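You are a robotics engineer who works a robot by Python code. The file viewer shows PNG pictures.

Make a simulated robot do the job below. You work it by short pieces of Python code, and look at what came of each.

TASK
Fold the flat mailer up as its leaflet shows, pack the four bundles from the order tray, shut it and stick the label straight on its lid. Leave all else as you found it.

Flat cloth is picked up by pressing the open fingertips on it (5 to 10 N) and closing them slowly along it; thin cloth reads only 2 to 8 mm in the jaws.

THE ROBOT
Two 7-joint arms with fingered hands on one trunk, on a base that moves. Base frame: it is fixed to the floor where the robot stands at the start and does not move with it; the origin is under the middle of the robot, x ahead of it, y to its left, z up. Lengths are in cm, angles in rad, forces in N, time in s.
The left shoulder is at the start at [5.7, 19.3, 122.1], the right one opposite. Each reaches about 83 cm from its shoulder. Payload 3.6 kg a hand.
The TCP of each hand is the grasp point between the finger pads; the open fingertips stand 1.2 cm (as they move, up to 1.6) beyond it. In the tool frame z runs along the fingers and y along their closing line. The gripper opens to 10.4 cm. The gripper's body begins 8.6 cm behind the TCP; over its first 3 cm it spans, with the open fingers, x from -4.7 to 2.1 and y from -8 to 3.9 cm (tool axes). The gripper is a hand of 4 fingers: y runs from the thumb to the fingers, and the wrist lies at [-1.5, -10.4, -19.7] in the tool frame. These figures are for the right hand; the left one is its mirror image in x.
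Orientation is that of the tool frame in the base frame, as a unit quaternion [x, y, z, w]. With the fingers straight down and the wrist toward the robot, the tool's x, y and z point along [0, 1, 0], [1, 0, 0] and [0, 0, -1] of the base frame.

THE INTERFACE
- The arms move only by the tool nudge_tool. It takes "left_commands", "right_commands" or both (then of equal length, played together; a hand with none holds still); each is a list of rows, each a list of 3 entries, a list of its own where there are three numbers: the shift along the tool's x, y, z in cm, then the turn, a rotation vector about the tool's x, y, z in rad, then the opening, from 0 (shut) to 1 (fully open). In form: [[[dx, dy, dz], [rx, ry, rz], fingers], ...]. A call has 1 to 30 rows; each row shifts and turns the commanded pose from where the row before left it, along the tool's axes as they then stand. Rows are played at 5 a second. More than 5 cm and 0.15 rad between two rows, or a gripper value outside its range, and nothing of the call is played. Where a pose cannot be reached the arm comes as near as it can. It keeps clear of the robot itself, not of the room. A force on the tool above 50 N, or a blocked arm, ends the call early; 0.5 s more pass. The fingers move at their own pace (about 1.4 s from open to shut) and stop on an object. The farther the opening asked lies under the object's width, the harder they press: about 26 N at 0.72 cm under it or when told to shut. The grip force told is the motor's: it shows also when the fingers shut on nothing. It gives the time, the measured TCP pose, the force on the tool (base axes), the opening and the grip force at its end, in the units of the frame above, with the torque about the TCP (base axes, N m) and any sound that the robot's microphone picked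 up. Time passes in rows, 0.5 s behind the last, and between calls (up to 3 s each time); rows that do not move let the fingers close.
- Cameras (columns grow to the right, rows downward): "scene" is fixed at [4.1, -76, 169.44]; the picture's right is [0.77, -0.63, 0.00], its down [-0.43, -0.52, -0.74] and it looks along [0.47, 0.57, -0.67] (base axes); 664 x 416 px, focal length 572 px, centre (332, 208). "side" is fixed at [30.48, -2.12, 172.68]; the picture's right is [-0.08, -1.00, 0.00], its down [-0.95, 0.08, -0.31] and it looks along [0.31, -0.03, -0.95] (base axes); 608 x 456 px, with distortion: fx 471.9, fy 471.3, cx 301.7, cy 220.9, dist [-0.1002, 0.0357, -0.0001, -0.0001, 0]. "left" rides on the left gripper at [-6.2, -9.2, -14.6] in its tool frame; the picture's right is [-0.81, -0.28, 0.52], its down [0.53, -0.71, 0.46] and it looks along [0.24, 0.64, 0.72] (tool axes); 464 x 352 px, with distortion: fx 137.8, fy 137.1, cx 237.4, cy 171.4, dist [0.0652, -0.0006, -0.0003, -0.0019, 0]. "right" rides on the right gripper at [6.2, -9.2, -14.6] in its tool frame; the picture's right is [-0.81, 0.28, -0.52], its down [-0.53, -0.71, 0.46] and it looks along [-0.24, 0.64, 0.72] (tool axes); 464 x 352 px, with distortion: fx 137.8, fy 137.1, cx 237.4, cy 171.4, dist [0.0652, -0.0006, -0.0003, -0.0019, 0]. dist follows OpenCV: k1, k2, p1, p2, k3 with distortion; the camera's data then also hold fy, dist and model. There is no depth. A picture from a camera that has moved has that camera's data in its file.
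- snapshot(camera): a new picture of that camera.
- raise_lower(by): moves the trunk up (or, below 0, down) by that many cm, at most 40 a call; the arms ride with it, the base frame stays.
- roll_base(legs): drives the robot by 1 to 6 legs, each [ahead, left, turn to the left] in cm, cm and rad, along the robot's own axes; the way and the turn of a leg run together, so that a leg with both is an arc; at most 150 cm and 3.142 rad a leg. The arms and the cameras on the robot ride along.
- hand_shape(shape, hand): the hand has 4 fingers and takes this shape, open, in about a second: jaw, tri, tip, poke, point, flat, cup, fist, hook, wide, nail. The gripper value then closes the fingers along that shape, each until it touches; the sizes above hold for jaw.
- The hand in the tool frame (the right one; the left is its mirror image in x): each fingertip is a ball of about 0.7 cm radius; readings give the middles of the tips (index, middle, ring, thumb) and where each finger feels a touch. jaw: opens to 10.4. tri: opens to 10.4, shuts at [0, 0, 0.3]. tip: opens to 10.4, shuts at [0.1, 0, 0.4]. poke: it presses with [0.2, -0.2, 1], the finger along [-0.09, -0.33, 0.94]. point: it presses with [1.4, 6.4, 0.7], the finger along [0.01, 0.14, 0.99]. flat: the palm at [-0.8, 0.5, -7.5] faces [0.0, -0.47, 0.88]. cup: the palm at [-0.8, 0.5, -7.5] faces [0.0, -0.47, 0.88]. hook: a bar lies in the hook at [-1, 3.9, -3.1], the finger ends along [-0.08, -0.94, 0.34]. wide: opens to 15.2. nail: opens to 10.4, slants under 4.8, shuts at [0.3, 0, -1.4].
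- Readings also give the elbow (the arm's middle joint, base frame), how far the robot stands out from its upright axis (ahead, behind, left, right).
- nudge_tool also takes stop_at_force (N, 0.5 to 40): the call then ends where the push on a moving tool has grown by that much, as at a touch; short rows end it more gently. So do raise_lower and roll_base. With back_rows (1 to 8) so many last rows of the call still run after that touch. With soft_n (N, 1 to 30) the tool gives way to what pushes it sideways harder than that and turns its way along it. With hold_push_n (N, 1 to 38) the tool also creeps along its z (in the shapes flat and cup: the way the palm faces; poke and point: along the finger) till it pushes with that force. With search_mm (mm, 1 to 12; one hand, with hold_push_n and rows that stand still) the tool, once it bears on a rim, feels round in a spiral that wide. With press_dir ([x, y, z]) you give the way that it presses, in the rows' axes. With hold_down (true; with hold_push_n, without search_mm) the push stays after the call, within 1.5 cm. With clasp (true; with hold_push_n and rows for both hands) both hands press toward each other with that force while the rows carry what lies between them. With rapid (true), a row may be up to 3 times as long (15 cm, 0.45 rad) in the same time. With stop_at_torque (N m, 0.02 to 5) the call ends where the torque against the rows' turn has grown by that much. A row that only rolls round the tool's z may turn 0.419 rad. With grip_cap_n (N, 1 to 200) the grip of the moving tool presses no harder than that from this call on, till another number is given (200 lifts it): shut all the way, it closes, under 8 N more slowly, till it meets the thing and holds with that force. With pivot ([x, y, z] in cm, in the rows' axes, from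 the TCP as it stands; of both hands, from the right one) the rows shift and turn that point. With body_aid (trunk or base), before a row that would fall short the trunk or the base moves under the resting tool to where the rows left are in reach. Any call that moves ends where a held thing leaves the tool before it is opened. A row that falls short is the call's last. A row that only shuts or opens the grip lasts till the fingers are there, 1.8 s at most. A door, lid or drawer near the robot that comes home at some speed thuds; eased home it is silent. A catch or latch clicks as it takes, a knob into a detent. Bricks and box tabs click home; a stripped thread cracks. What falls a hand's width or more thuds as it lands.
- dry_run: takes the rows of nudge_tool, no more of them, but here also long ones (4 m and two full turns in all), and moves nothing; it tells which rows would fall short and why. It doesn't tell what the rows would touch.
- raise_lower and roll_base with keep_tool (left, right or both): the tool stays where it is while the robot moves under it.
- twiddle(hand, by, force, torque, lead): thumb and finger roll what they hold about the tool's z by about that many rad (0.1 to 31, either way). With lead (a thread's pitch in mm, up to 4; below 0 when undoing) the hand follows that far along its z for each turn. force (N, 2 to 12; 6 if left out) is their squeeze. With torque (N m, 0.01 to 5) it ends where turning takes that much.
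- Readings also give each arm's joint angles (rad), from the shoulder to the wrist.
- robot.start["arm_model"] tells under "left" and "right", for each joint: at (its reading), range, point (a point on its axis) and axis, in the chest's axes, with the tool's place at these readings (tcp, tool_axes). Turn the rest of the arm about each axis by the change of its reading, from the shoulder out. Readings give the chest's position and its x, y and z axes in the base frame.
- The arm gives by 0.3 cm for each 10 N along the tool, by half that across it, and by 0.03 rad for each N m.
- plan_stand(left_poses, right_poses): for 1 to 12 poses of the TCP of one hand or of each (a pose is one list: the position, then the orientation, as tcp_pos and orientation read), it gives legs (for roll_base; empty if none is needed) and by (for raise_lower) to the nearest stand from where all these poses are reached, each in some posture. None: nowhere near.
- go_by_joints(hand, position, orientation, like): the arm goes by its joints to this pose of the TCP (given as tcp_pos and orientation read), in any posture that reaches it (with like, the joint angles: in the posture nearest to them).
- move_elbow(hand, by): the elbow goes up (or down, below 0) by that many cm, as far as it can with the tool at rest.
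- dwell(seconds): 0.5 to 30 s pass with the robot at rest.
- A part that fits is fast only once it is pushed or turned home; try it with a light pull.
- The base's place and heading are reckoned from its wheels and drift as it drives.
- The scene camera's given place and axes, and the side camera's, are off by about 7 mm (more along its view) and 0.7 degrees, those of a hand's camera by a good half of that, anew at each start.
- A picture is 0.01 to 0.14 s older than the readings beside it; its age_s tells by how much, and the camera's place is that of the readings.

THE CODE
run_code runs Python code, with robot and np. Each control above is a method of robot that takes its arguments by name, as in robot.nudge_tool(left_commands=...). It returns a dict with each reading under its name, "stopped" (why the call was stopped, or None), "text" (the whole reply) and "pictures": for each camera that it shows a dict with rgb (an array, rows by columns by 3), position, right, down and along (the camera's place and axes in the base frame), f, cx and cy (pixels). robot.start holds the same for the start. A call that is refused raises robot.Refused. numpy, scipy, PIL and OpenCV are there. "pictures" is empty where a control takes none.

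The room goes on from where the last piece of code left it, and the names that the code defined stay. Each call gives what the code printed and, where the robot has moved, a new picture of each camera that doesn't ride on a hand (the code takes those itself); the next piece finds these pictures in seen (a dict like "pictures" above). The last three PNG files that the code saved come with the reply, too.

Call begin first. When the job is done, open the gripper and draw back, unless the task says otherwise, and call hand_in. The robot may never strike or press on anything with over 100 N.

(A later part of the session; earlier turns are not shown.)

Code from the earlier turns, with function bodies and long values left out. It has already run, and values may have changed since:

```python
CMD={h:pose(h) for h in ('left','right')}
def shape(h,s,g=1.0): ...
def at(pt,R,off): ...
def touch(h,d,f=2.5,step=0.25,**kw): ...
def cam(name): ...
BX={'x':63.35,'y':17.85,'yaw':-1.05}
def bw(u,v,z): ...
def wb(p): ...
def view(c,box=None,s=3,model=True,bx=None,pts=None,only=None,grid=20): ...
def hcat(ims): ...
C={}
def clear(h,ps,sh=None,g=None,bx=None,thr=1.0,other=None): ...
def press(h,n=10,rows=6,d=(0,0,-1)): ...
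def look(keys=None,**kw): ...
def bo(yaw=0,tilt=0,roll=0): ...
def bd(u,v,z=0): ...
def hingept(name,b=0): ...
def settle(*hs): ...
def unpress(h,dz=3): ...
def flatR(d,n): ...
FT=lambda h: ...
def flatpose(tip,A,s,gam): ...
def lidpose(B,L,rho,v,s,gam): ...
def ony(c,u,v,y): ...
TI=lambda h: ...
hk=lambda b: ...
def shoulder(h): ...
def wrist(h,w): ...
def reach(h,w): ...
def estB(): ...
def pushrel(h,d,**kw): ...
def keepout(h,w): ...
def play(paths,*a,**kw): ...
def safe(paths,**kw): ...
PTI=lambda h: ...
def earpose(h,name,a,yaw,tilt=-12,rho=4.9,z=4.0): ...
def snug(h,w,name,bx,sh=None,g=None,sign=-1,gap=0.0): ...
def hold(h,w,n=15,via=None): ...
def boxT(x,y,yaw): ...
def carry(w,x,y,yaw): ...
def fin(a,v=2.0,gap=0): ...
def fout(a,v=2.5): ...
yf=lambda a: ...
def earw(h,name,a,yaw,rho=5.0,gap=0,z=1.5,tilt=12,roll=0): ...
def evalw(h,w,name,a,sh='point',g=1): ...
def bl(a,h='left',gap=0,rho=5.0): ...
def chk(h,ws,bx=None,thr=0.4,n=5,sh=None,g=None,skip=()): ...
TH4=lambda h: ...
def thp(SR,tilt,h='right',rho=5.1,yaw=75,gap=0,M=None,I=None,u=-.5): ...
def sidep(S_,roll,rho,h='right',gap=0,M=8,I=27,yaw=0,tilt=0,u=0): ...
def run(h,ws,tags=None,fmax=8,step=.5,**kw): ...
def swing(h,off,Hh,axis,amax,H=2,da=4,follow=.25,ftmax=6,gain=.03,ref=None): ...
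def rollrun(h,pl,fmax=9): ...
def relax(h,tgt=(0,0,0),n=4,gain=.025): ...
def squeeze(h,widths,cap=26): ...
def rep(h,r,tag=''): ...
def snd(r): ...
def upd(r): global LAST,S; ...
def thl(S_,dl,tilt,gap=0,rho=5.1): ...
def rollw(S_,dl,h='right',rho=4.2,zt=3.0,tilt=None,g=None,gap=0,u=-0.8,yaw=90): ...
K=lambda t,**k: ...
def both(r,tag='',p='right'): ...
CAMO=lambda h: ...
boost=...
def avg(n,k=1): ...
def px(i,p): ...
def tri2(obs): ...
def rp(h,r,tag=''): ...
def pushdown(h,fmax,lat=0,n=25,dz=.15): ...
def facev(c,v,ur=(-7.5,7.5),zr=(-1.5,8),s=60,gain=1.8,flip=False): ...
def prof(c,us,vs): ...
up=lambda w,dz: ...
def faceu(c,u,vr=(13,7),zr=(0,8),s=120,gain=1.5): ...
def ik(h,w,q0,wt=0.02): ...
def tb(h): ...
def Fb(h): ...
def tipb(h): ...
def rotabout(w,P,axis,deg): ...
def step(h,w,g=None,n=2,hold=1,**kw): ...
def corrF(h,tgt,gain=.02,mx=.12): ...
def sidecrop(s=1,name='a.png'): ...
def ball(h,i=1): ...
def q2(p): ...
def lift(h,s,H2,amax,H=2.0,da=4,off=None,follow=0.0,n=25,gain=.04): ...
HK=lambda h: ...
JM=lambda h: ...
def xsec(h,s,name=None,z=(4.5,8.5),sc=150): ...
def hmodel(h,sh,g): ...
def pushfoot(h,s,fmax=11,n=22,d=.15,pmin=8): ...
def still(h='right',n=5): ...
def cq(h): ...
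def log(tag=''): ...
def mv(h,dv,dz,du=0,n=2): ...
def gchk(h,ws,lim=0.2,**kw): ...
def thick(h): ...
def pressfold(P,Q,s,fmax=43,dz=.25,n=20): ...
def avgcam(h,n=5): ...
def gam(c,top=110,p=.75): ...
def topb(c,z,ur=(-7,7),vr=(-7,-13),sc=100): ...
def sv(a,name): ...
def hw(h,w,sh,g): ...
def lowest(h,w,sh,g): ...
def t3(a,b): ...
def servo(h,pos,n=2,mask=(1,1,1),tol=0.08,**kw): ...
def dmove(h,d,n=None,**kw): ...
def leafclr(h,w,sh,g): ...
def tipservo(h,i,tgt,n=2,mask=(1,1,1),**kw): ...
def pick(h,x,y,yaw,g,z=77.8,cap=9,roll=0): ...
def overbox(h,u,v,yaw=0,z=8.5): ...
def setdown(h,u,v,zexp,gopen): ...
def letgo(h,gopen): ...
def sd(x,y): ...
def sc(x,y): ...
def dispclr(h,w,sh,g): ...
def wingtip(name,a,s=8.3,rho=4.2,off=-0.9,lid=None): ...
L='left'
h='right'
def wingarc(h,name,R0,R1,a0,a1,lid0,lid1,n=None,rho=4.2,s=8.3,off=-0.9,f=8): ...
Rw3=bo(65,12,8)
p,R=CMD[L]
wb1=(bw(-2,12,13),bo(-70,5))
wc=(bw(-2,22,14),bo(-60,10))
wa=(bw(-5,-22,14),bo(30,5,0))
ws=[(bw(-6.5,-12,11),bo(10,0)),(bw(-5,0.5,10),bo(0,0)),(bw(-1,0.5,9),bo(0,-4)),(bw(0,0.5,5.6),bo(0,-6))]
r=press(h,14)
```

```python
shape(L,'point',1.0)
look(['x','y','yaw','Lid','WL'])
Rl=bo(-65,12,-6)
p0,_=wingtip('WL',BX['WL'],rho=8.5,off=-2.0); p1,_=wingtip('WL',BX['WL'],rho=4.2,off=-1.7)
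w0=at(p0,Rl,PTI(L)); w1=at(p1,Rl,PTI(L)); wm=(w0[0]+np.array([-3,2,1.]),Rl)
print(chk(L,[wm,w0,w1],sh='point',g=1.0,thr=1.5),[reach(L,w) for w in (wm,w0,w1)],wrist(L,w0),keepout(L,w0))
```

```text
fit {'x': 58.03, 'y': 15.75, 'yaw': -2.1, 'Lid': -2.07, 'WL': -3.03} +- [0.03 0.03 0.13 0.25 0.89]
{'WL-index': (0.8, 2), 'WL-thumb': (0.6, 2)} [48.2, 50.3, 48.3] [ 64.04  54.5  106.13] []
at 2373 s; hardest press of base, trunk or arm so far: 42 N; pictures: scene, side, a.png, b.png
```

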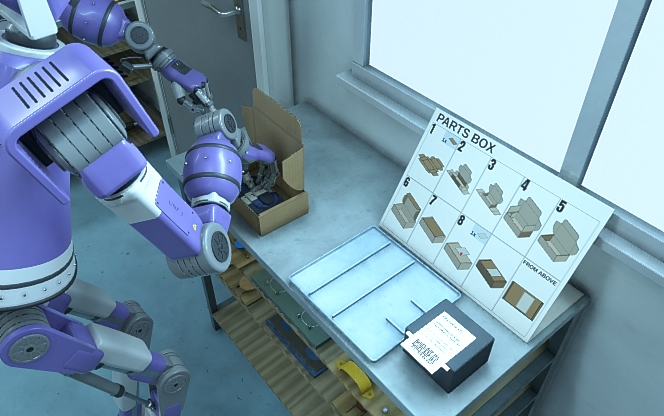

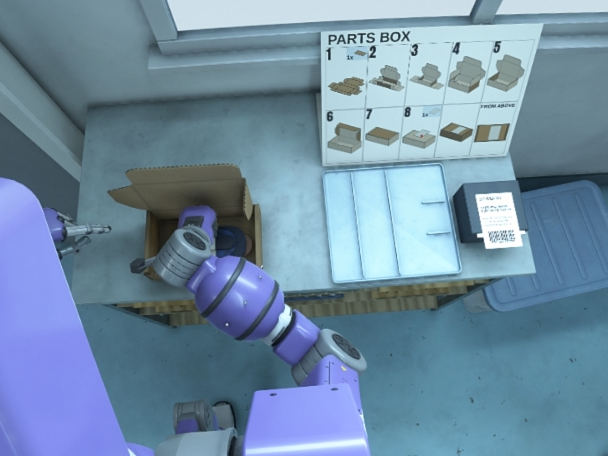

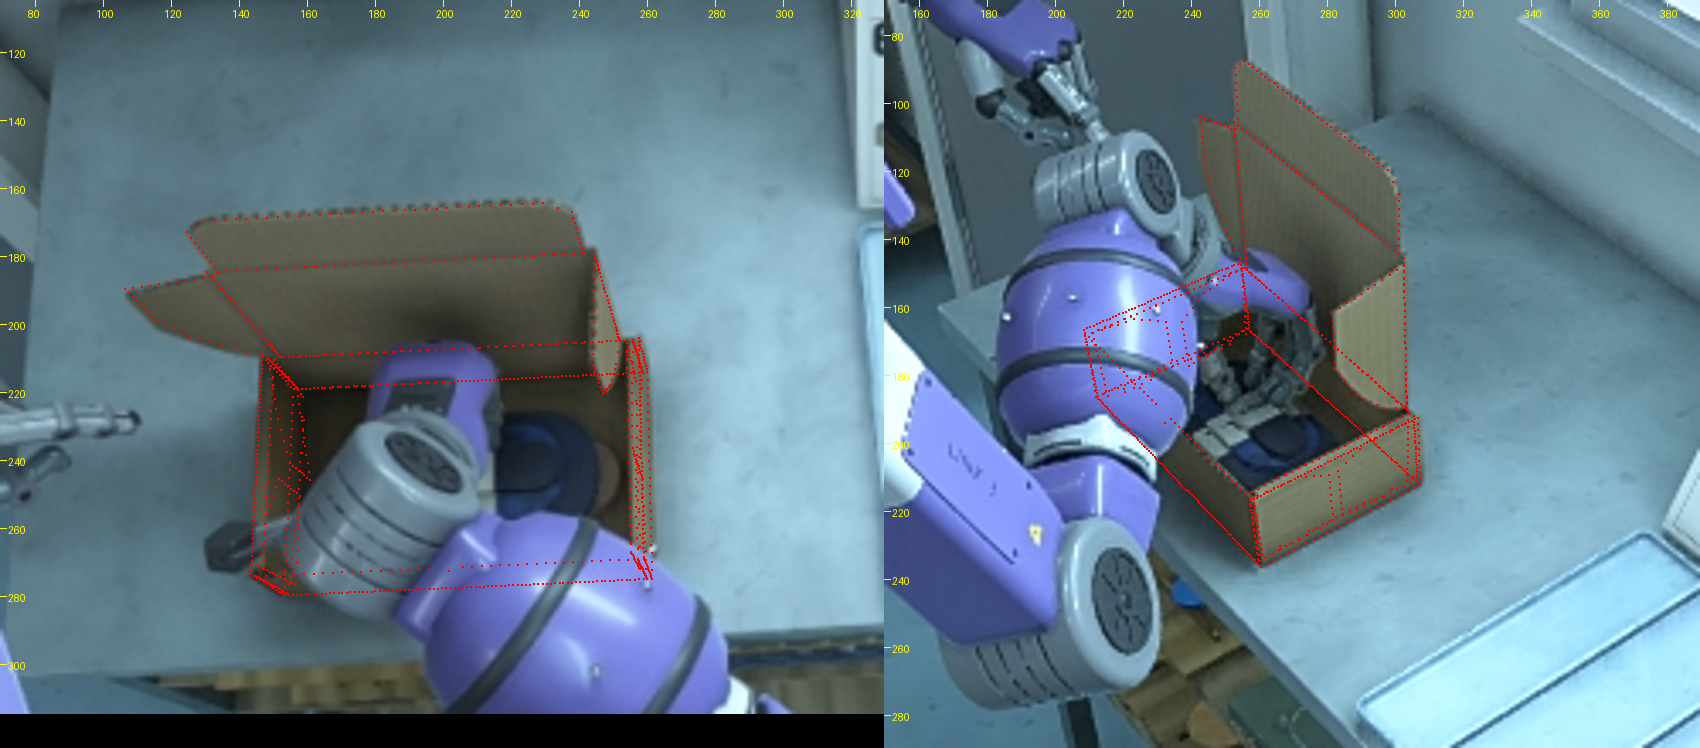

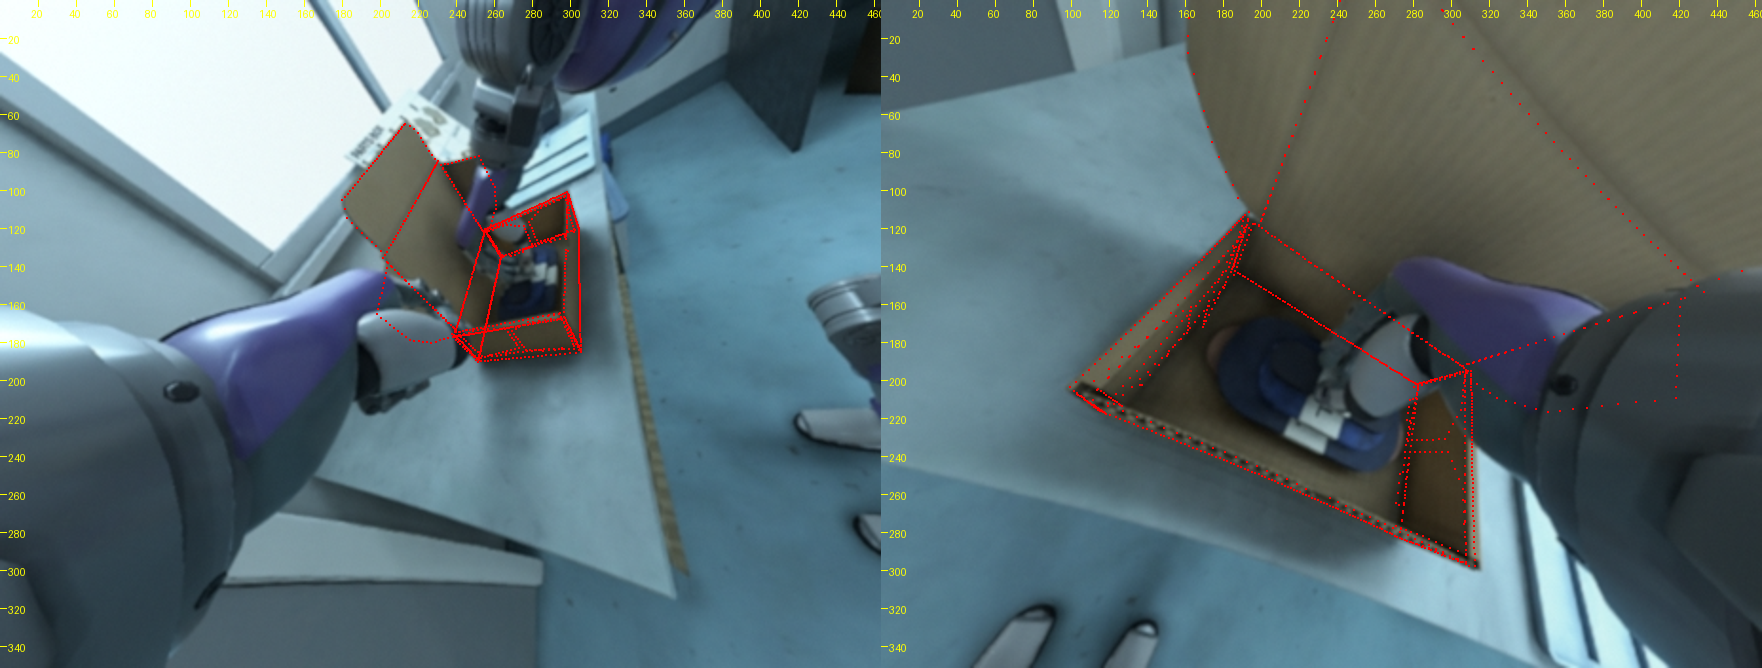

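```python
r=safe({L:[wm,w0]},step=2.0)
r=safe({L:[w1]},step=1,stop_at_force=3); print(r['stopped'],tipb(L)[0],wb(p1),Fb(L))
Rl2=bo(-65,15,-3)
r=wingarc(L,'WL',Rl,Rl2,-3,6,-2,9,n=7)
if not r['stopped']: r=wingarc(L,'WL',Rl2,Rl2,6,55,9,10)
BX['Lid']=10;BX['WL']=52
look(['Lid','WL'])
print(Fb(h),tb(h))
```

```text
None [8.51, 14.55, 14.78] [ 8.61 14.3  14.71] [ 0.2 -0.3  0.3]
  > left joints allow a turn about the tool's z of: [2.443, -0.349] | hardest press of base, trunk or arm so far: 42 N
arc 6 None [5.39, 14.68, 14.84] [ 2.   0.2 -0.5] [[4.81, 14.54, 14.77], None, None, None] []
  > left joints allow a turn about the tool's z of: [2.618, -0.349] | hardest press of base, trunk or arm so far: 42 N
arc 55 None [2.08, 13.62, 14.28] [ 2.1  1.3 -0.2] [[1.89, 12.68, 13.81], None, None, None] []
fit {'Lid': 13.47, 'WL': 44.69} +- [0.21 1.15]
[-1.1  1.  15.4] [[1.18, 1.6, 3.55], [0.84, -0.05, 3.6], None, None]
at 2382 s; hardest press of base, trunk or arm so far: 42 N; pictures: scene, side, a.png, b.png
```

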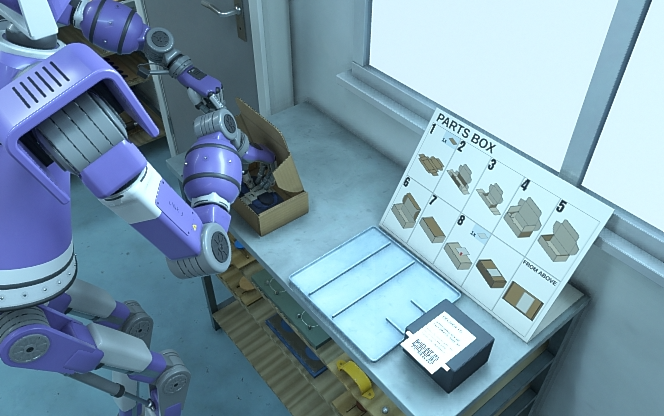

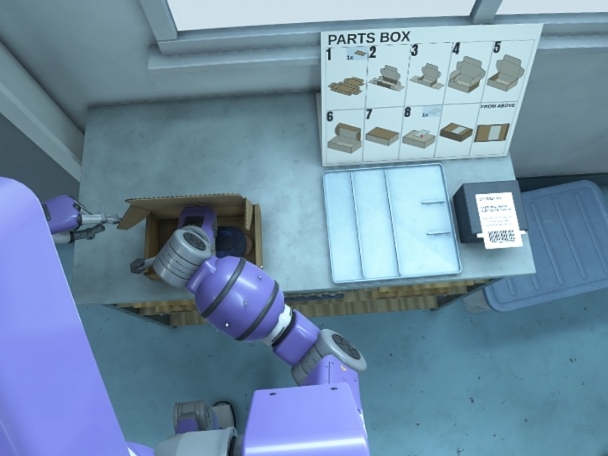

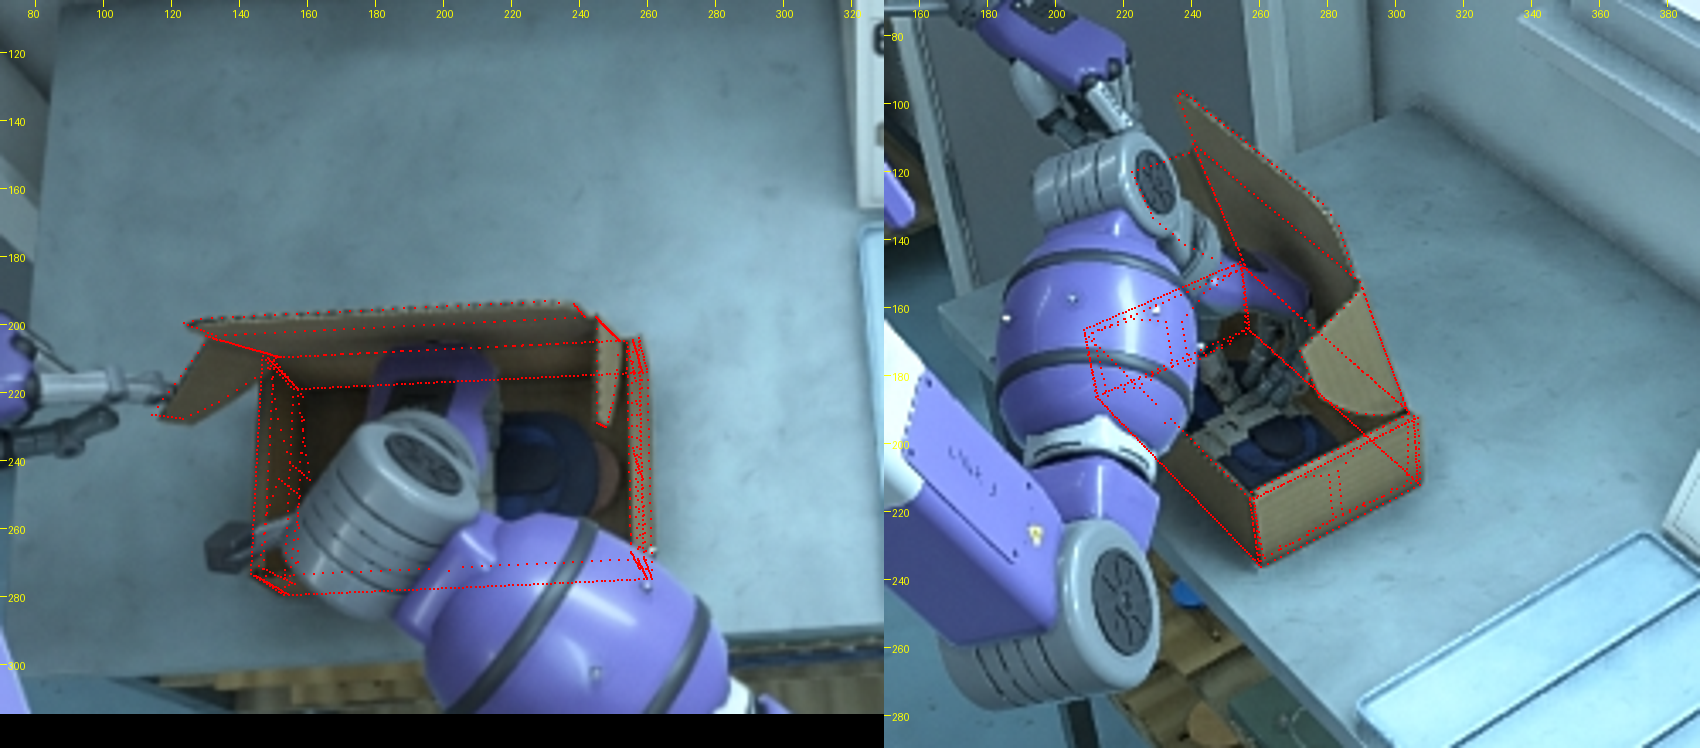

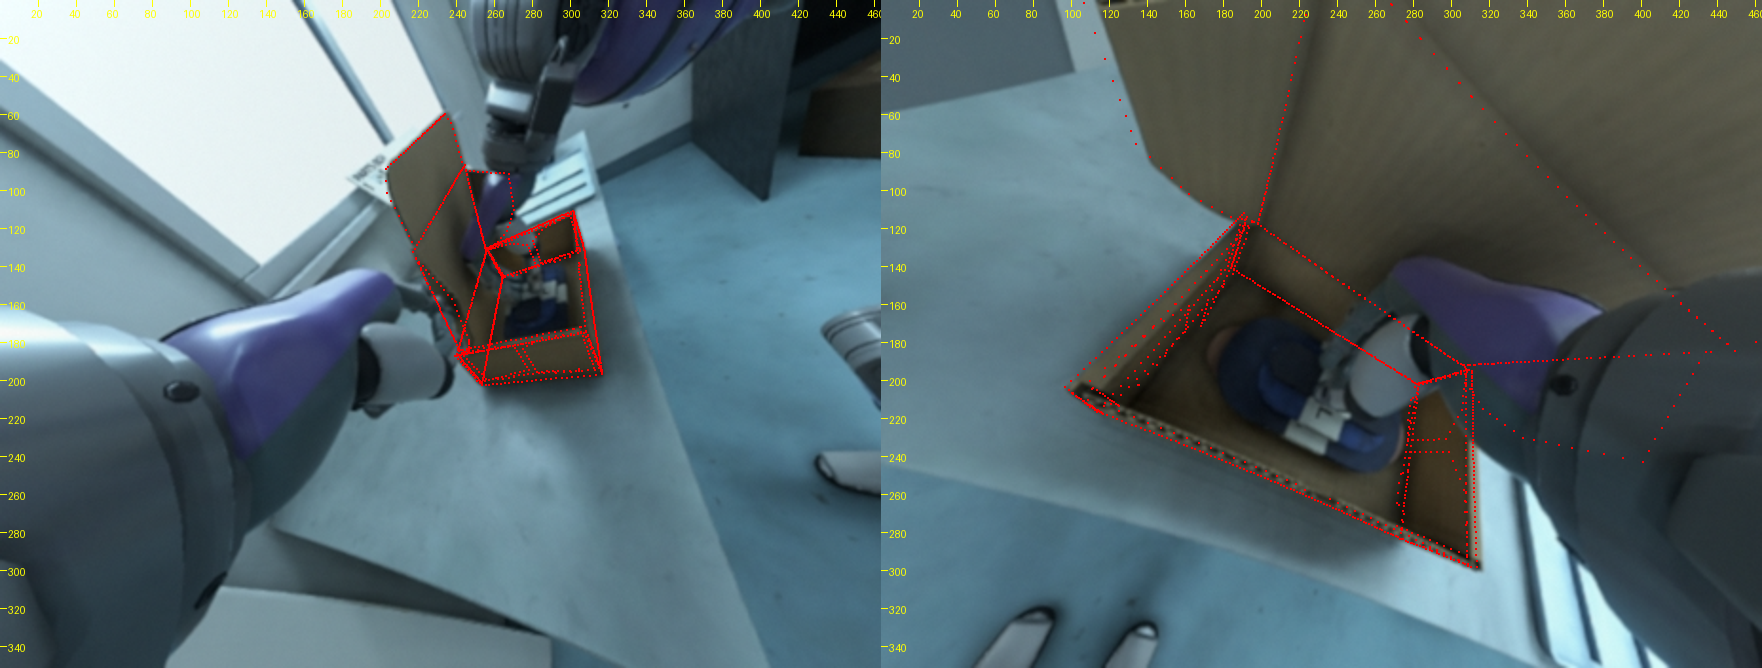

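```python
r=wingarc(L,'WL',Rl2,Rl2,55,75,10,6,rho=4.15)
Rl3=bo(-65,12,-8)
if not r['stopped']: r=wingarc(L,'WL',Rl2,Rl3,75,100,6,-5,rho=4.1)
if not r['stopped']: r=wingarc(L,'WL',Rl3,Rl3,100,121,-4,-11,rho=3.9)
BX['Lid']=-8;BX['WL']=122
look(['Lid','WL'])
sv(hcat([view(boost(C['side'],1.6),(110,150,190,240),8,bx=dict(BX,WL=a)) for a in (118,126)]),'c.png')
```

```text
> left joints allow a turn about the tool's z of: [2.793, -0.175] | hardest press of base, trunk or arm so far: 42 N
arc 75 None [1.62, 12.48, 14.07] [ 1.3  2.1 -1. ] [[1.51, 11.66, 13.69], None, None, None] []
  > left joints allow a turn about the tool's z of: [2.618, -0.175] | hardest press of base, trunk or arm so far: 42 N
arc 100 None [2.83, 10.49, 15.01] [ 0.1  1.8 -0.3] [[2.63, 9.63, 14.82], None, None, None] []
  > left joints allow a turn about the tool's z of: [2.618, -0.349] | hardest press of base, trunk or arm so far: 42 N
arc 121 None [3.99, 8.97, 15.28] [-0.5  3.  -0.5] [[4.65, 8.56, 14.96], None, None, None] []
fit {'Lid': -5.04, 'WL': 133.32} +- [ 0.26 14.02]
at 2386 s; hardest press of base, trunk or arm so far: 42 N; pictures: scene, side, a.png, b.png, c.png
```

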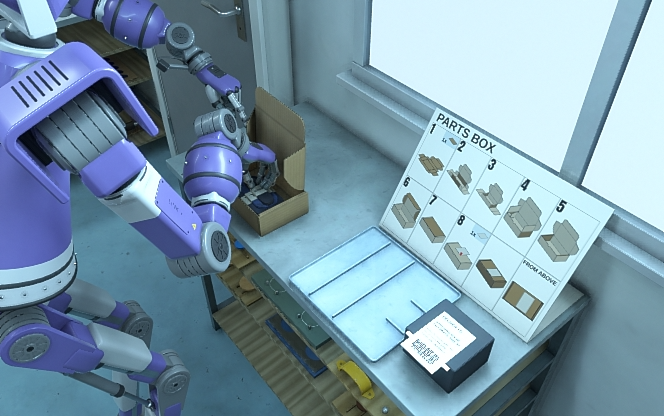

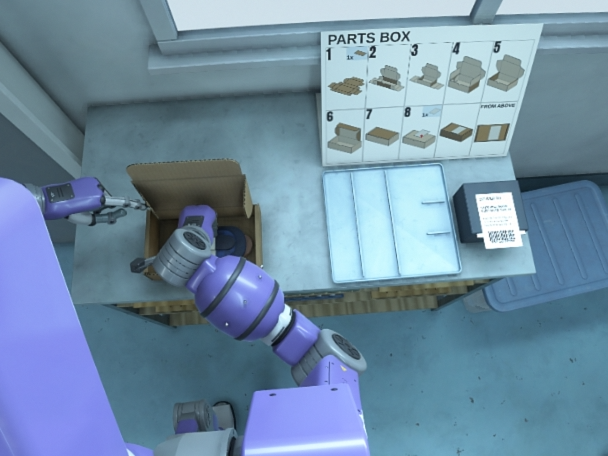

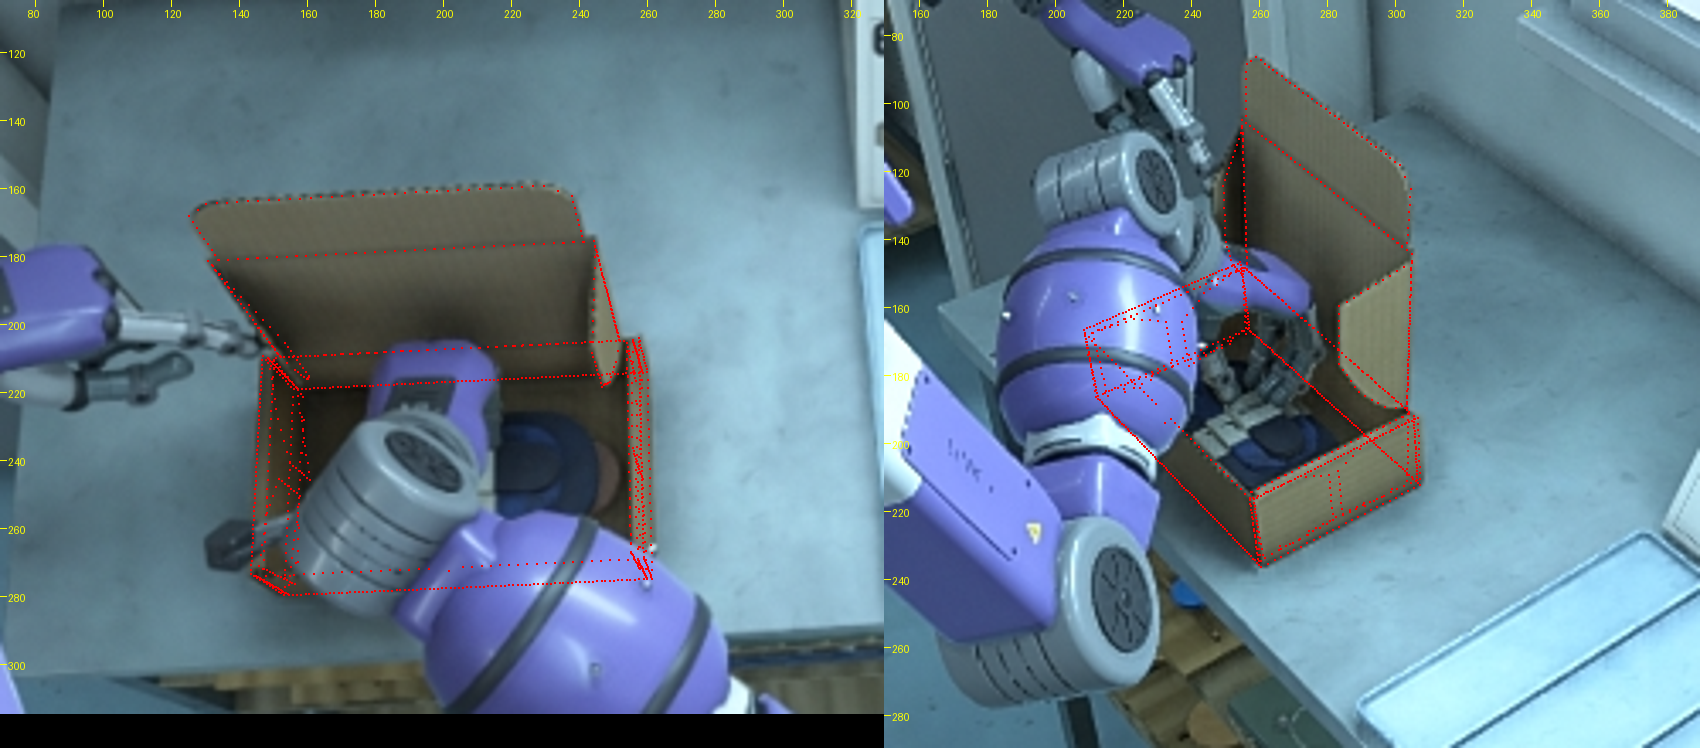

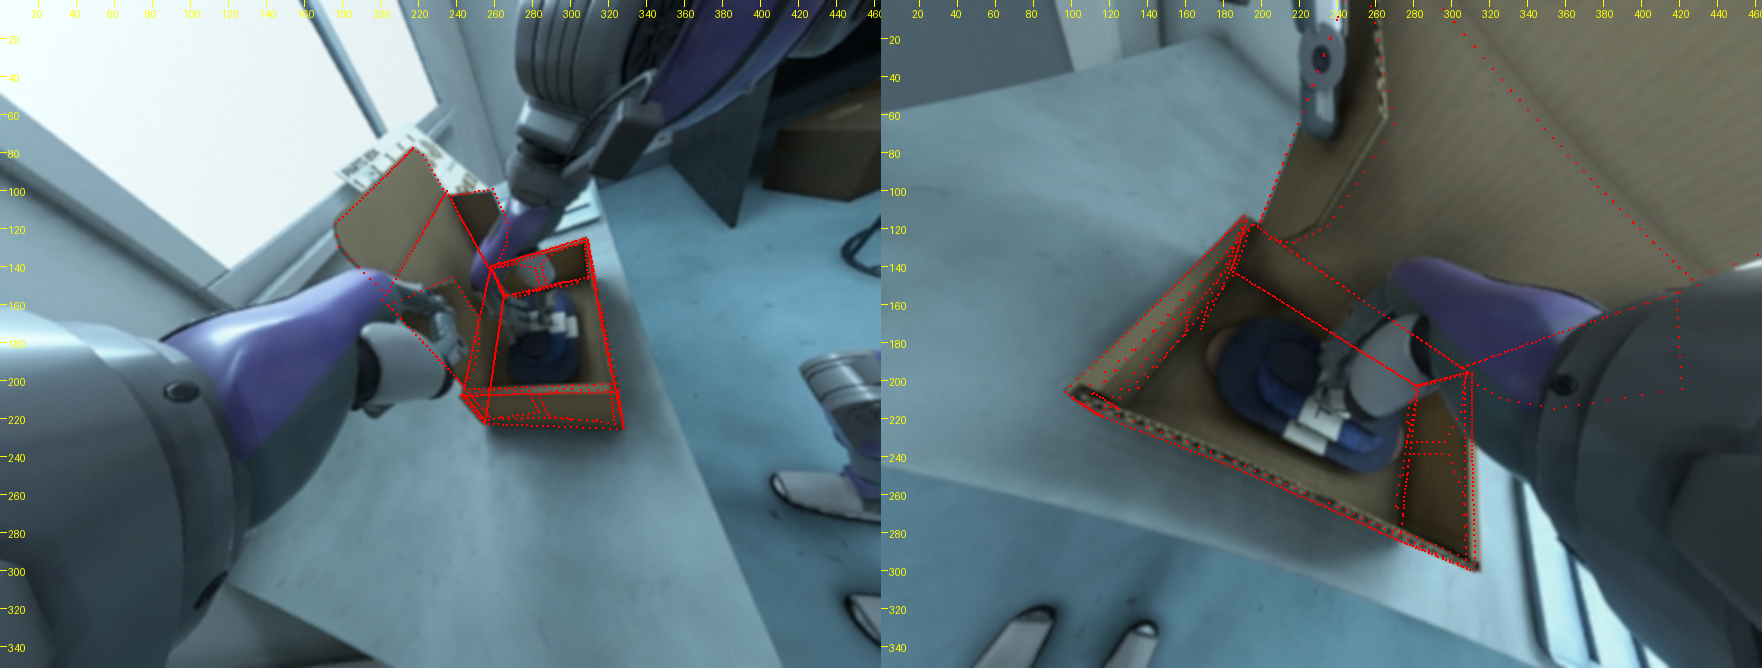

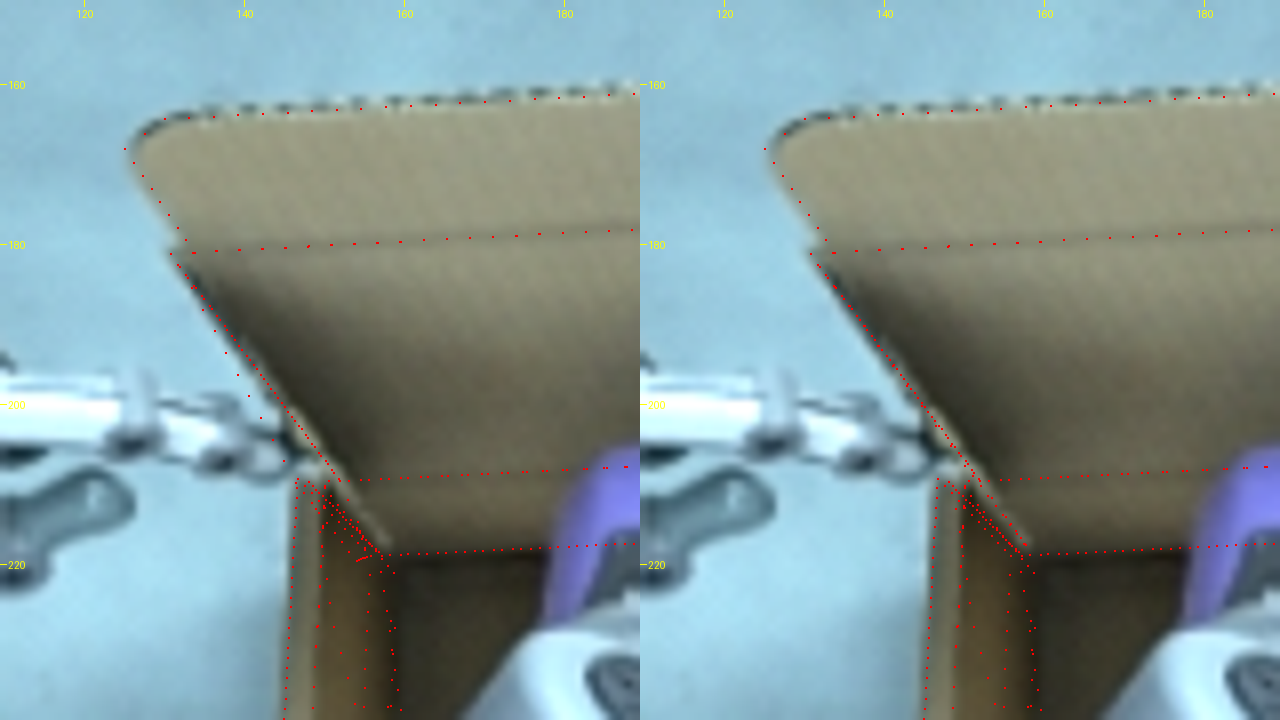

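```python
r=wingarc(L,'WL',Rl3,Rl3,121,72,-11,-1,rho=3.7)
r=dmove(L,bd(0,3,0),n=3)
BX['Lid']=1;BX['WL']=92
look(['Lid'])
sv(hcat([view(boost(C['side'],1.6),(110,160,190,240),7,bx=dict(BX,WL=a)) for a in (86,91,96)]),'c.png')
```

```text
> left joints allow a turn about the tool's z of: [2.618, -0.349] | hardest press of base, trunk or arm so far: 42 N
arc 72 None [3.19, 12.37, 14.9] [-0.1 -1.  -0.9] [] []
fit {'Lid': -1.44} +- [0.24]
at 2390 s; hardest press of base, trunk or arm so far: 42 N; pictures: scene, side, a.png, b.png, c.png
```

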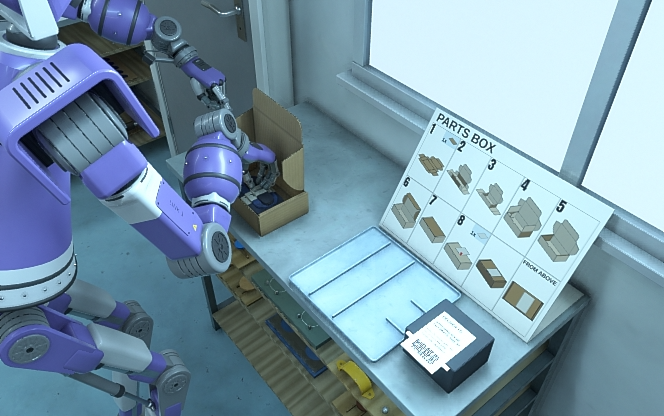

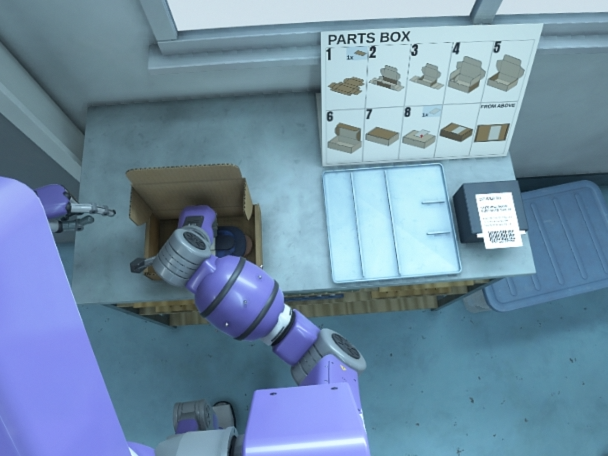

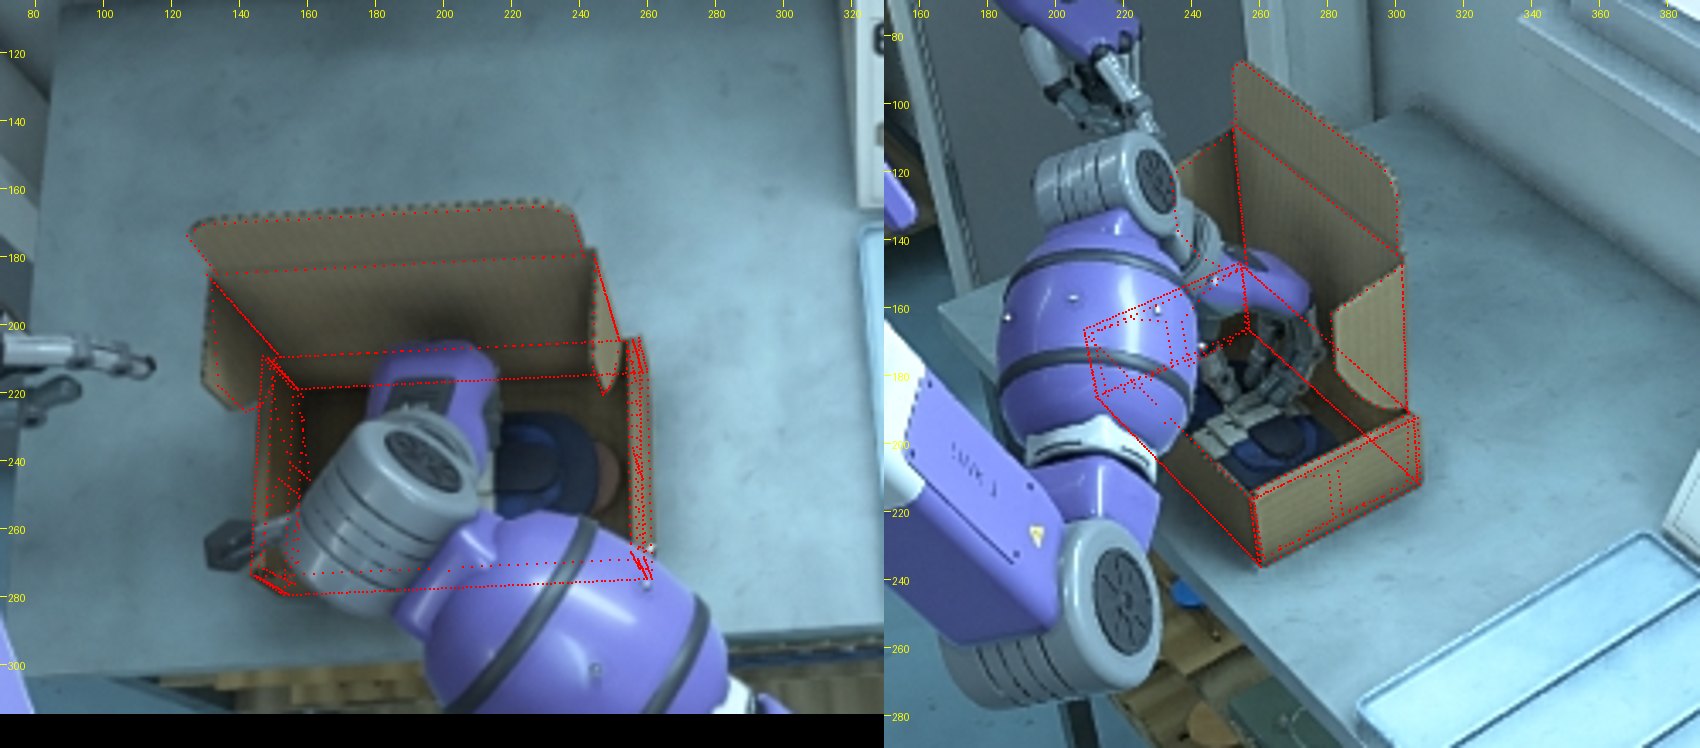

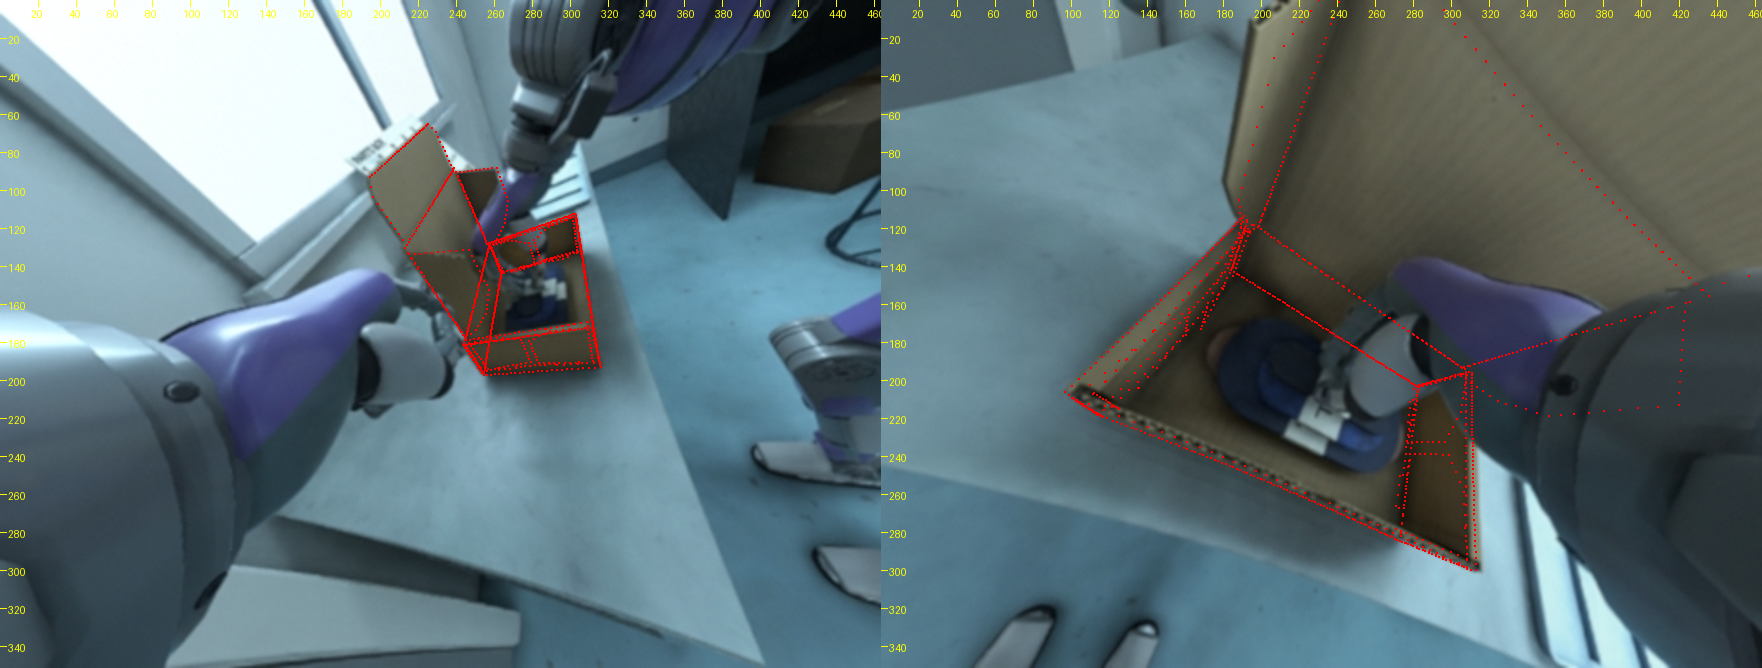

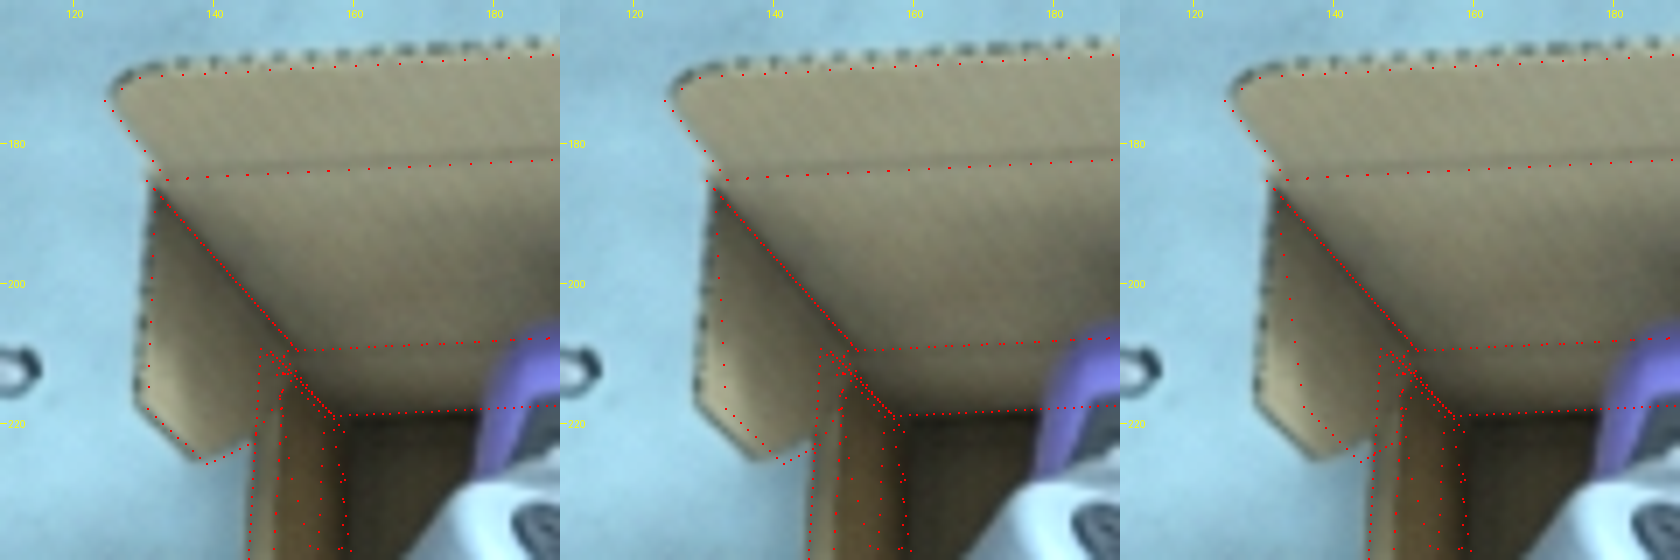

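```python
r=dmove(L,bd(0,-3,0),n=3)
r=wingarc(L,'WL',Rl3,Rl3,72,124,-1,-11,rho=3.8)
upd(robot.dwell(seconds=4))
ch=cam('side')
r=wingarc(L,'WL',Rl3,Rl3,124,72,-11,-1,rho=3.7)
r=dmove(L,bd(0,3,0),n=3)
upd(robot.dwell(seconds=5))
BX['Lid']=-1;BX['WL']=92
look(['Lid'])
sv(hcat([view(boost(C['side'],1.6),(110,160,190,240),7,bx=dict(BX,WL=a)) for a in (86,91,96)]),'c.png')
```

```text
> left joints allow a turn about the tool's z of: [2.618, -0.349] | hardest press of base, trunk or arm so far: 42 N
arc 124 None [4.26, 9.07, 14.98] [-1.   3.2  0. ] [[4.77, 8.57, 14.66], None, None, None] []
  > left joints allow a turn about the tool's z of: [2.618, -0.349] | hardest press of base, trunk or arm so far: 42 N
arc 72 None [3.06, 12.14, 14.66] [-0.1 -0.4  0.4] [] []
fit {'Lid': -2.89} +- [0.25]
at 2406 s; hardest press of base, trunk or arm so far: 42 N; pictures: scene, side, a.png, b.png, c.png
```

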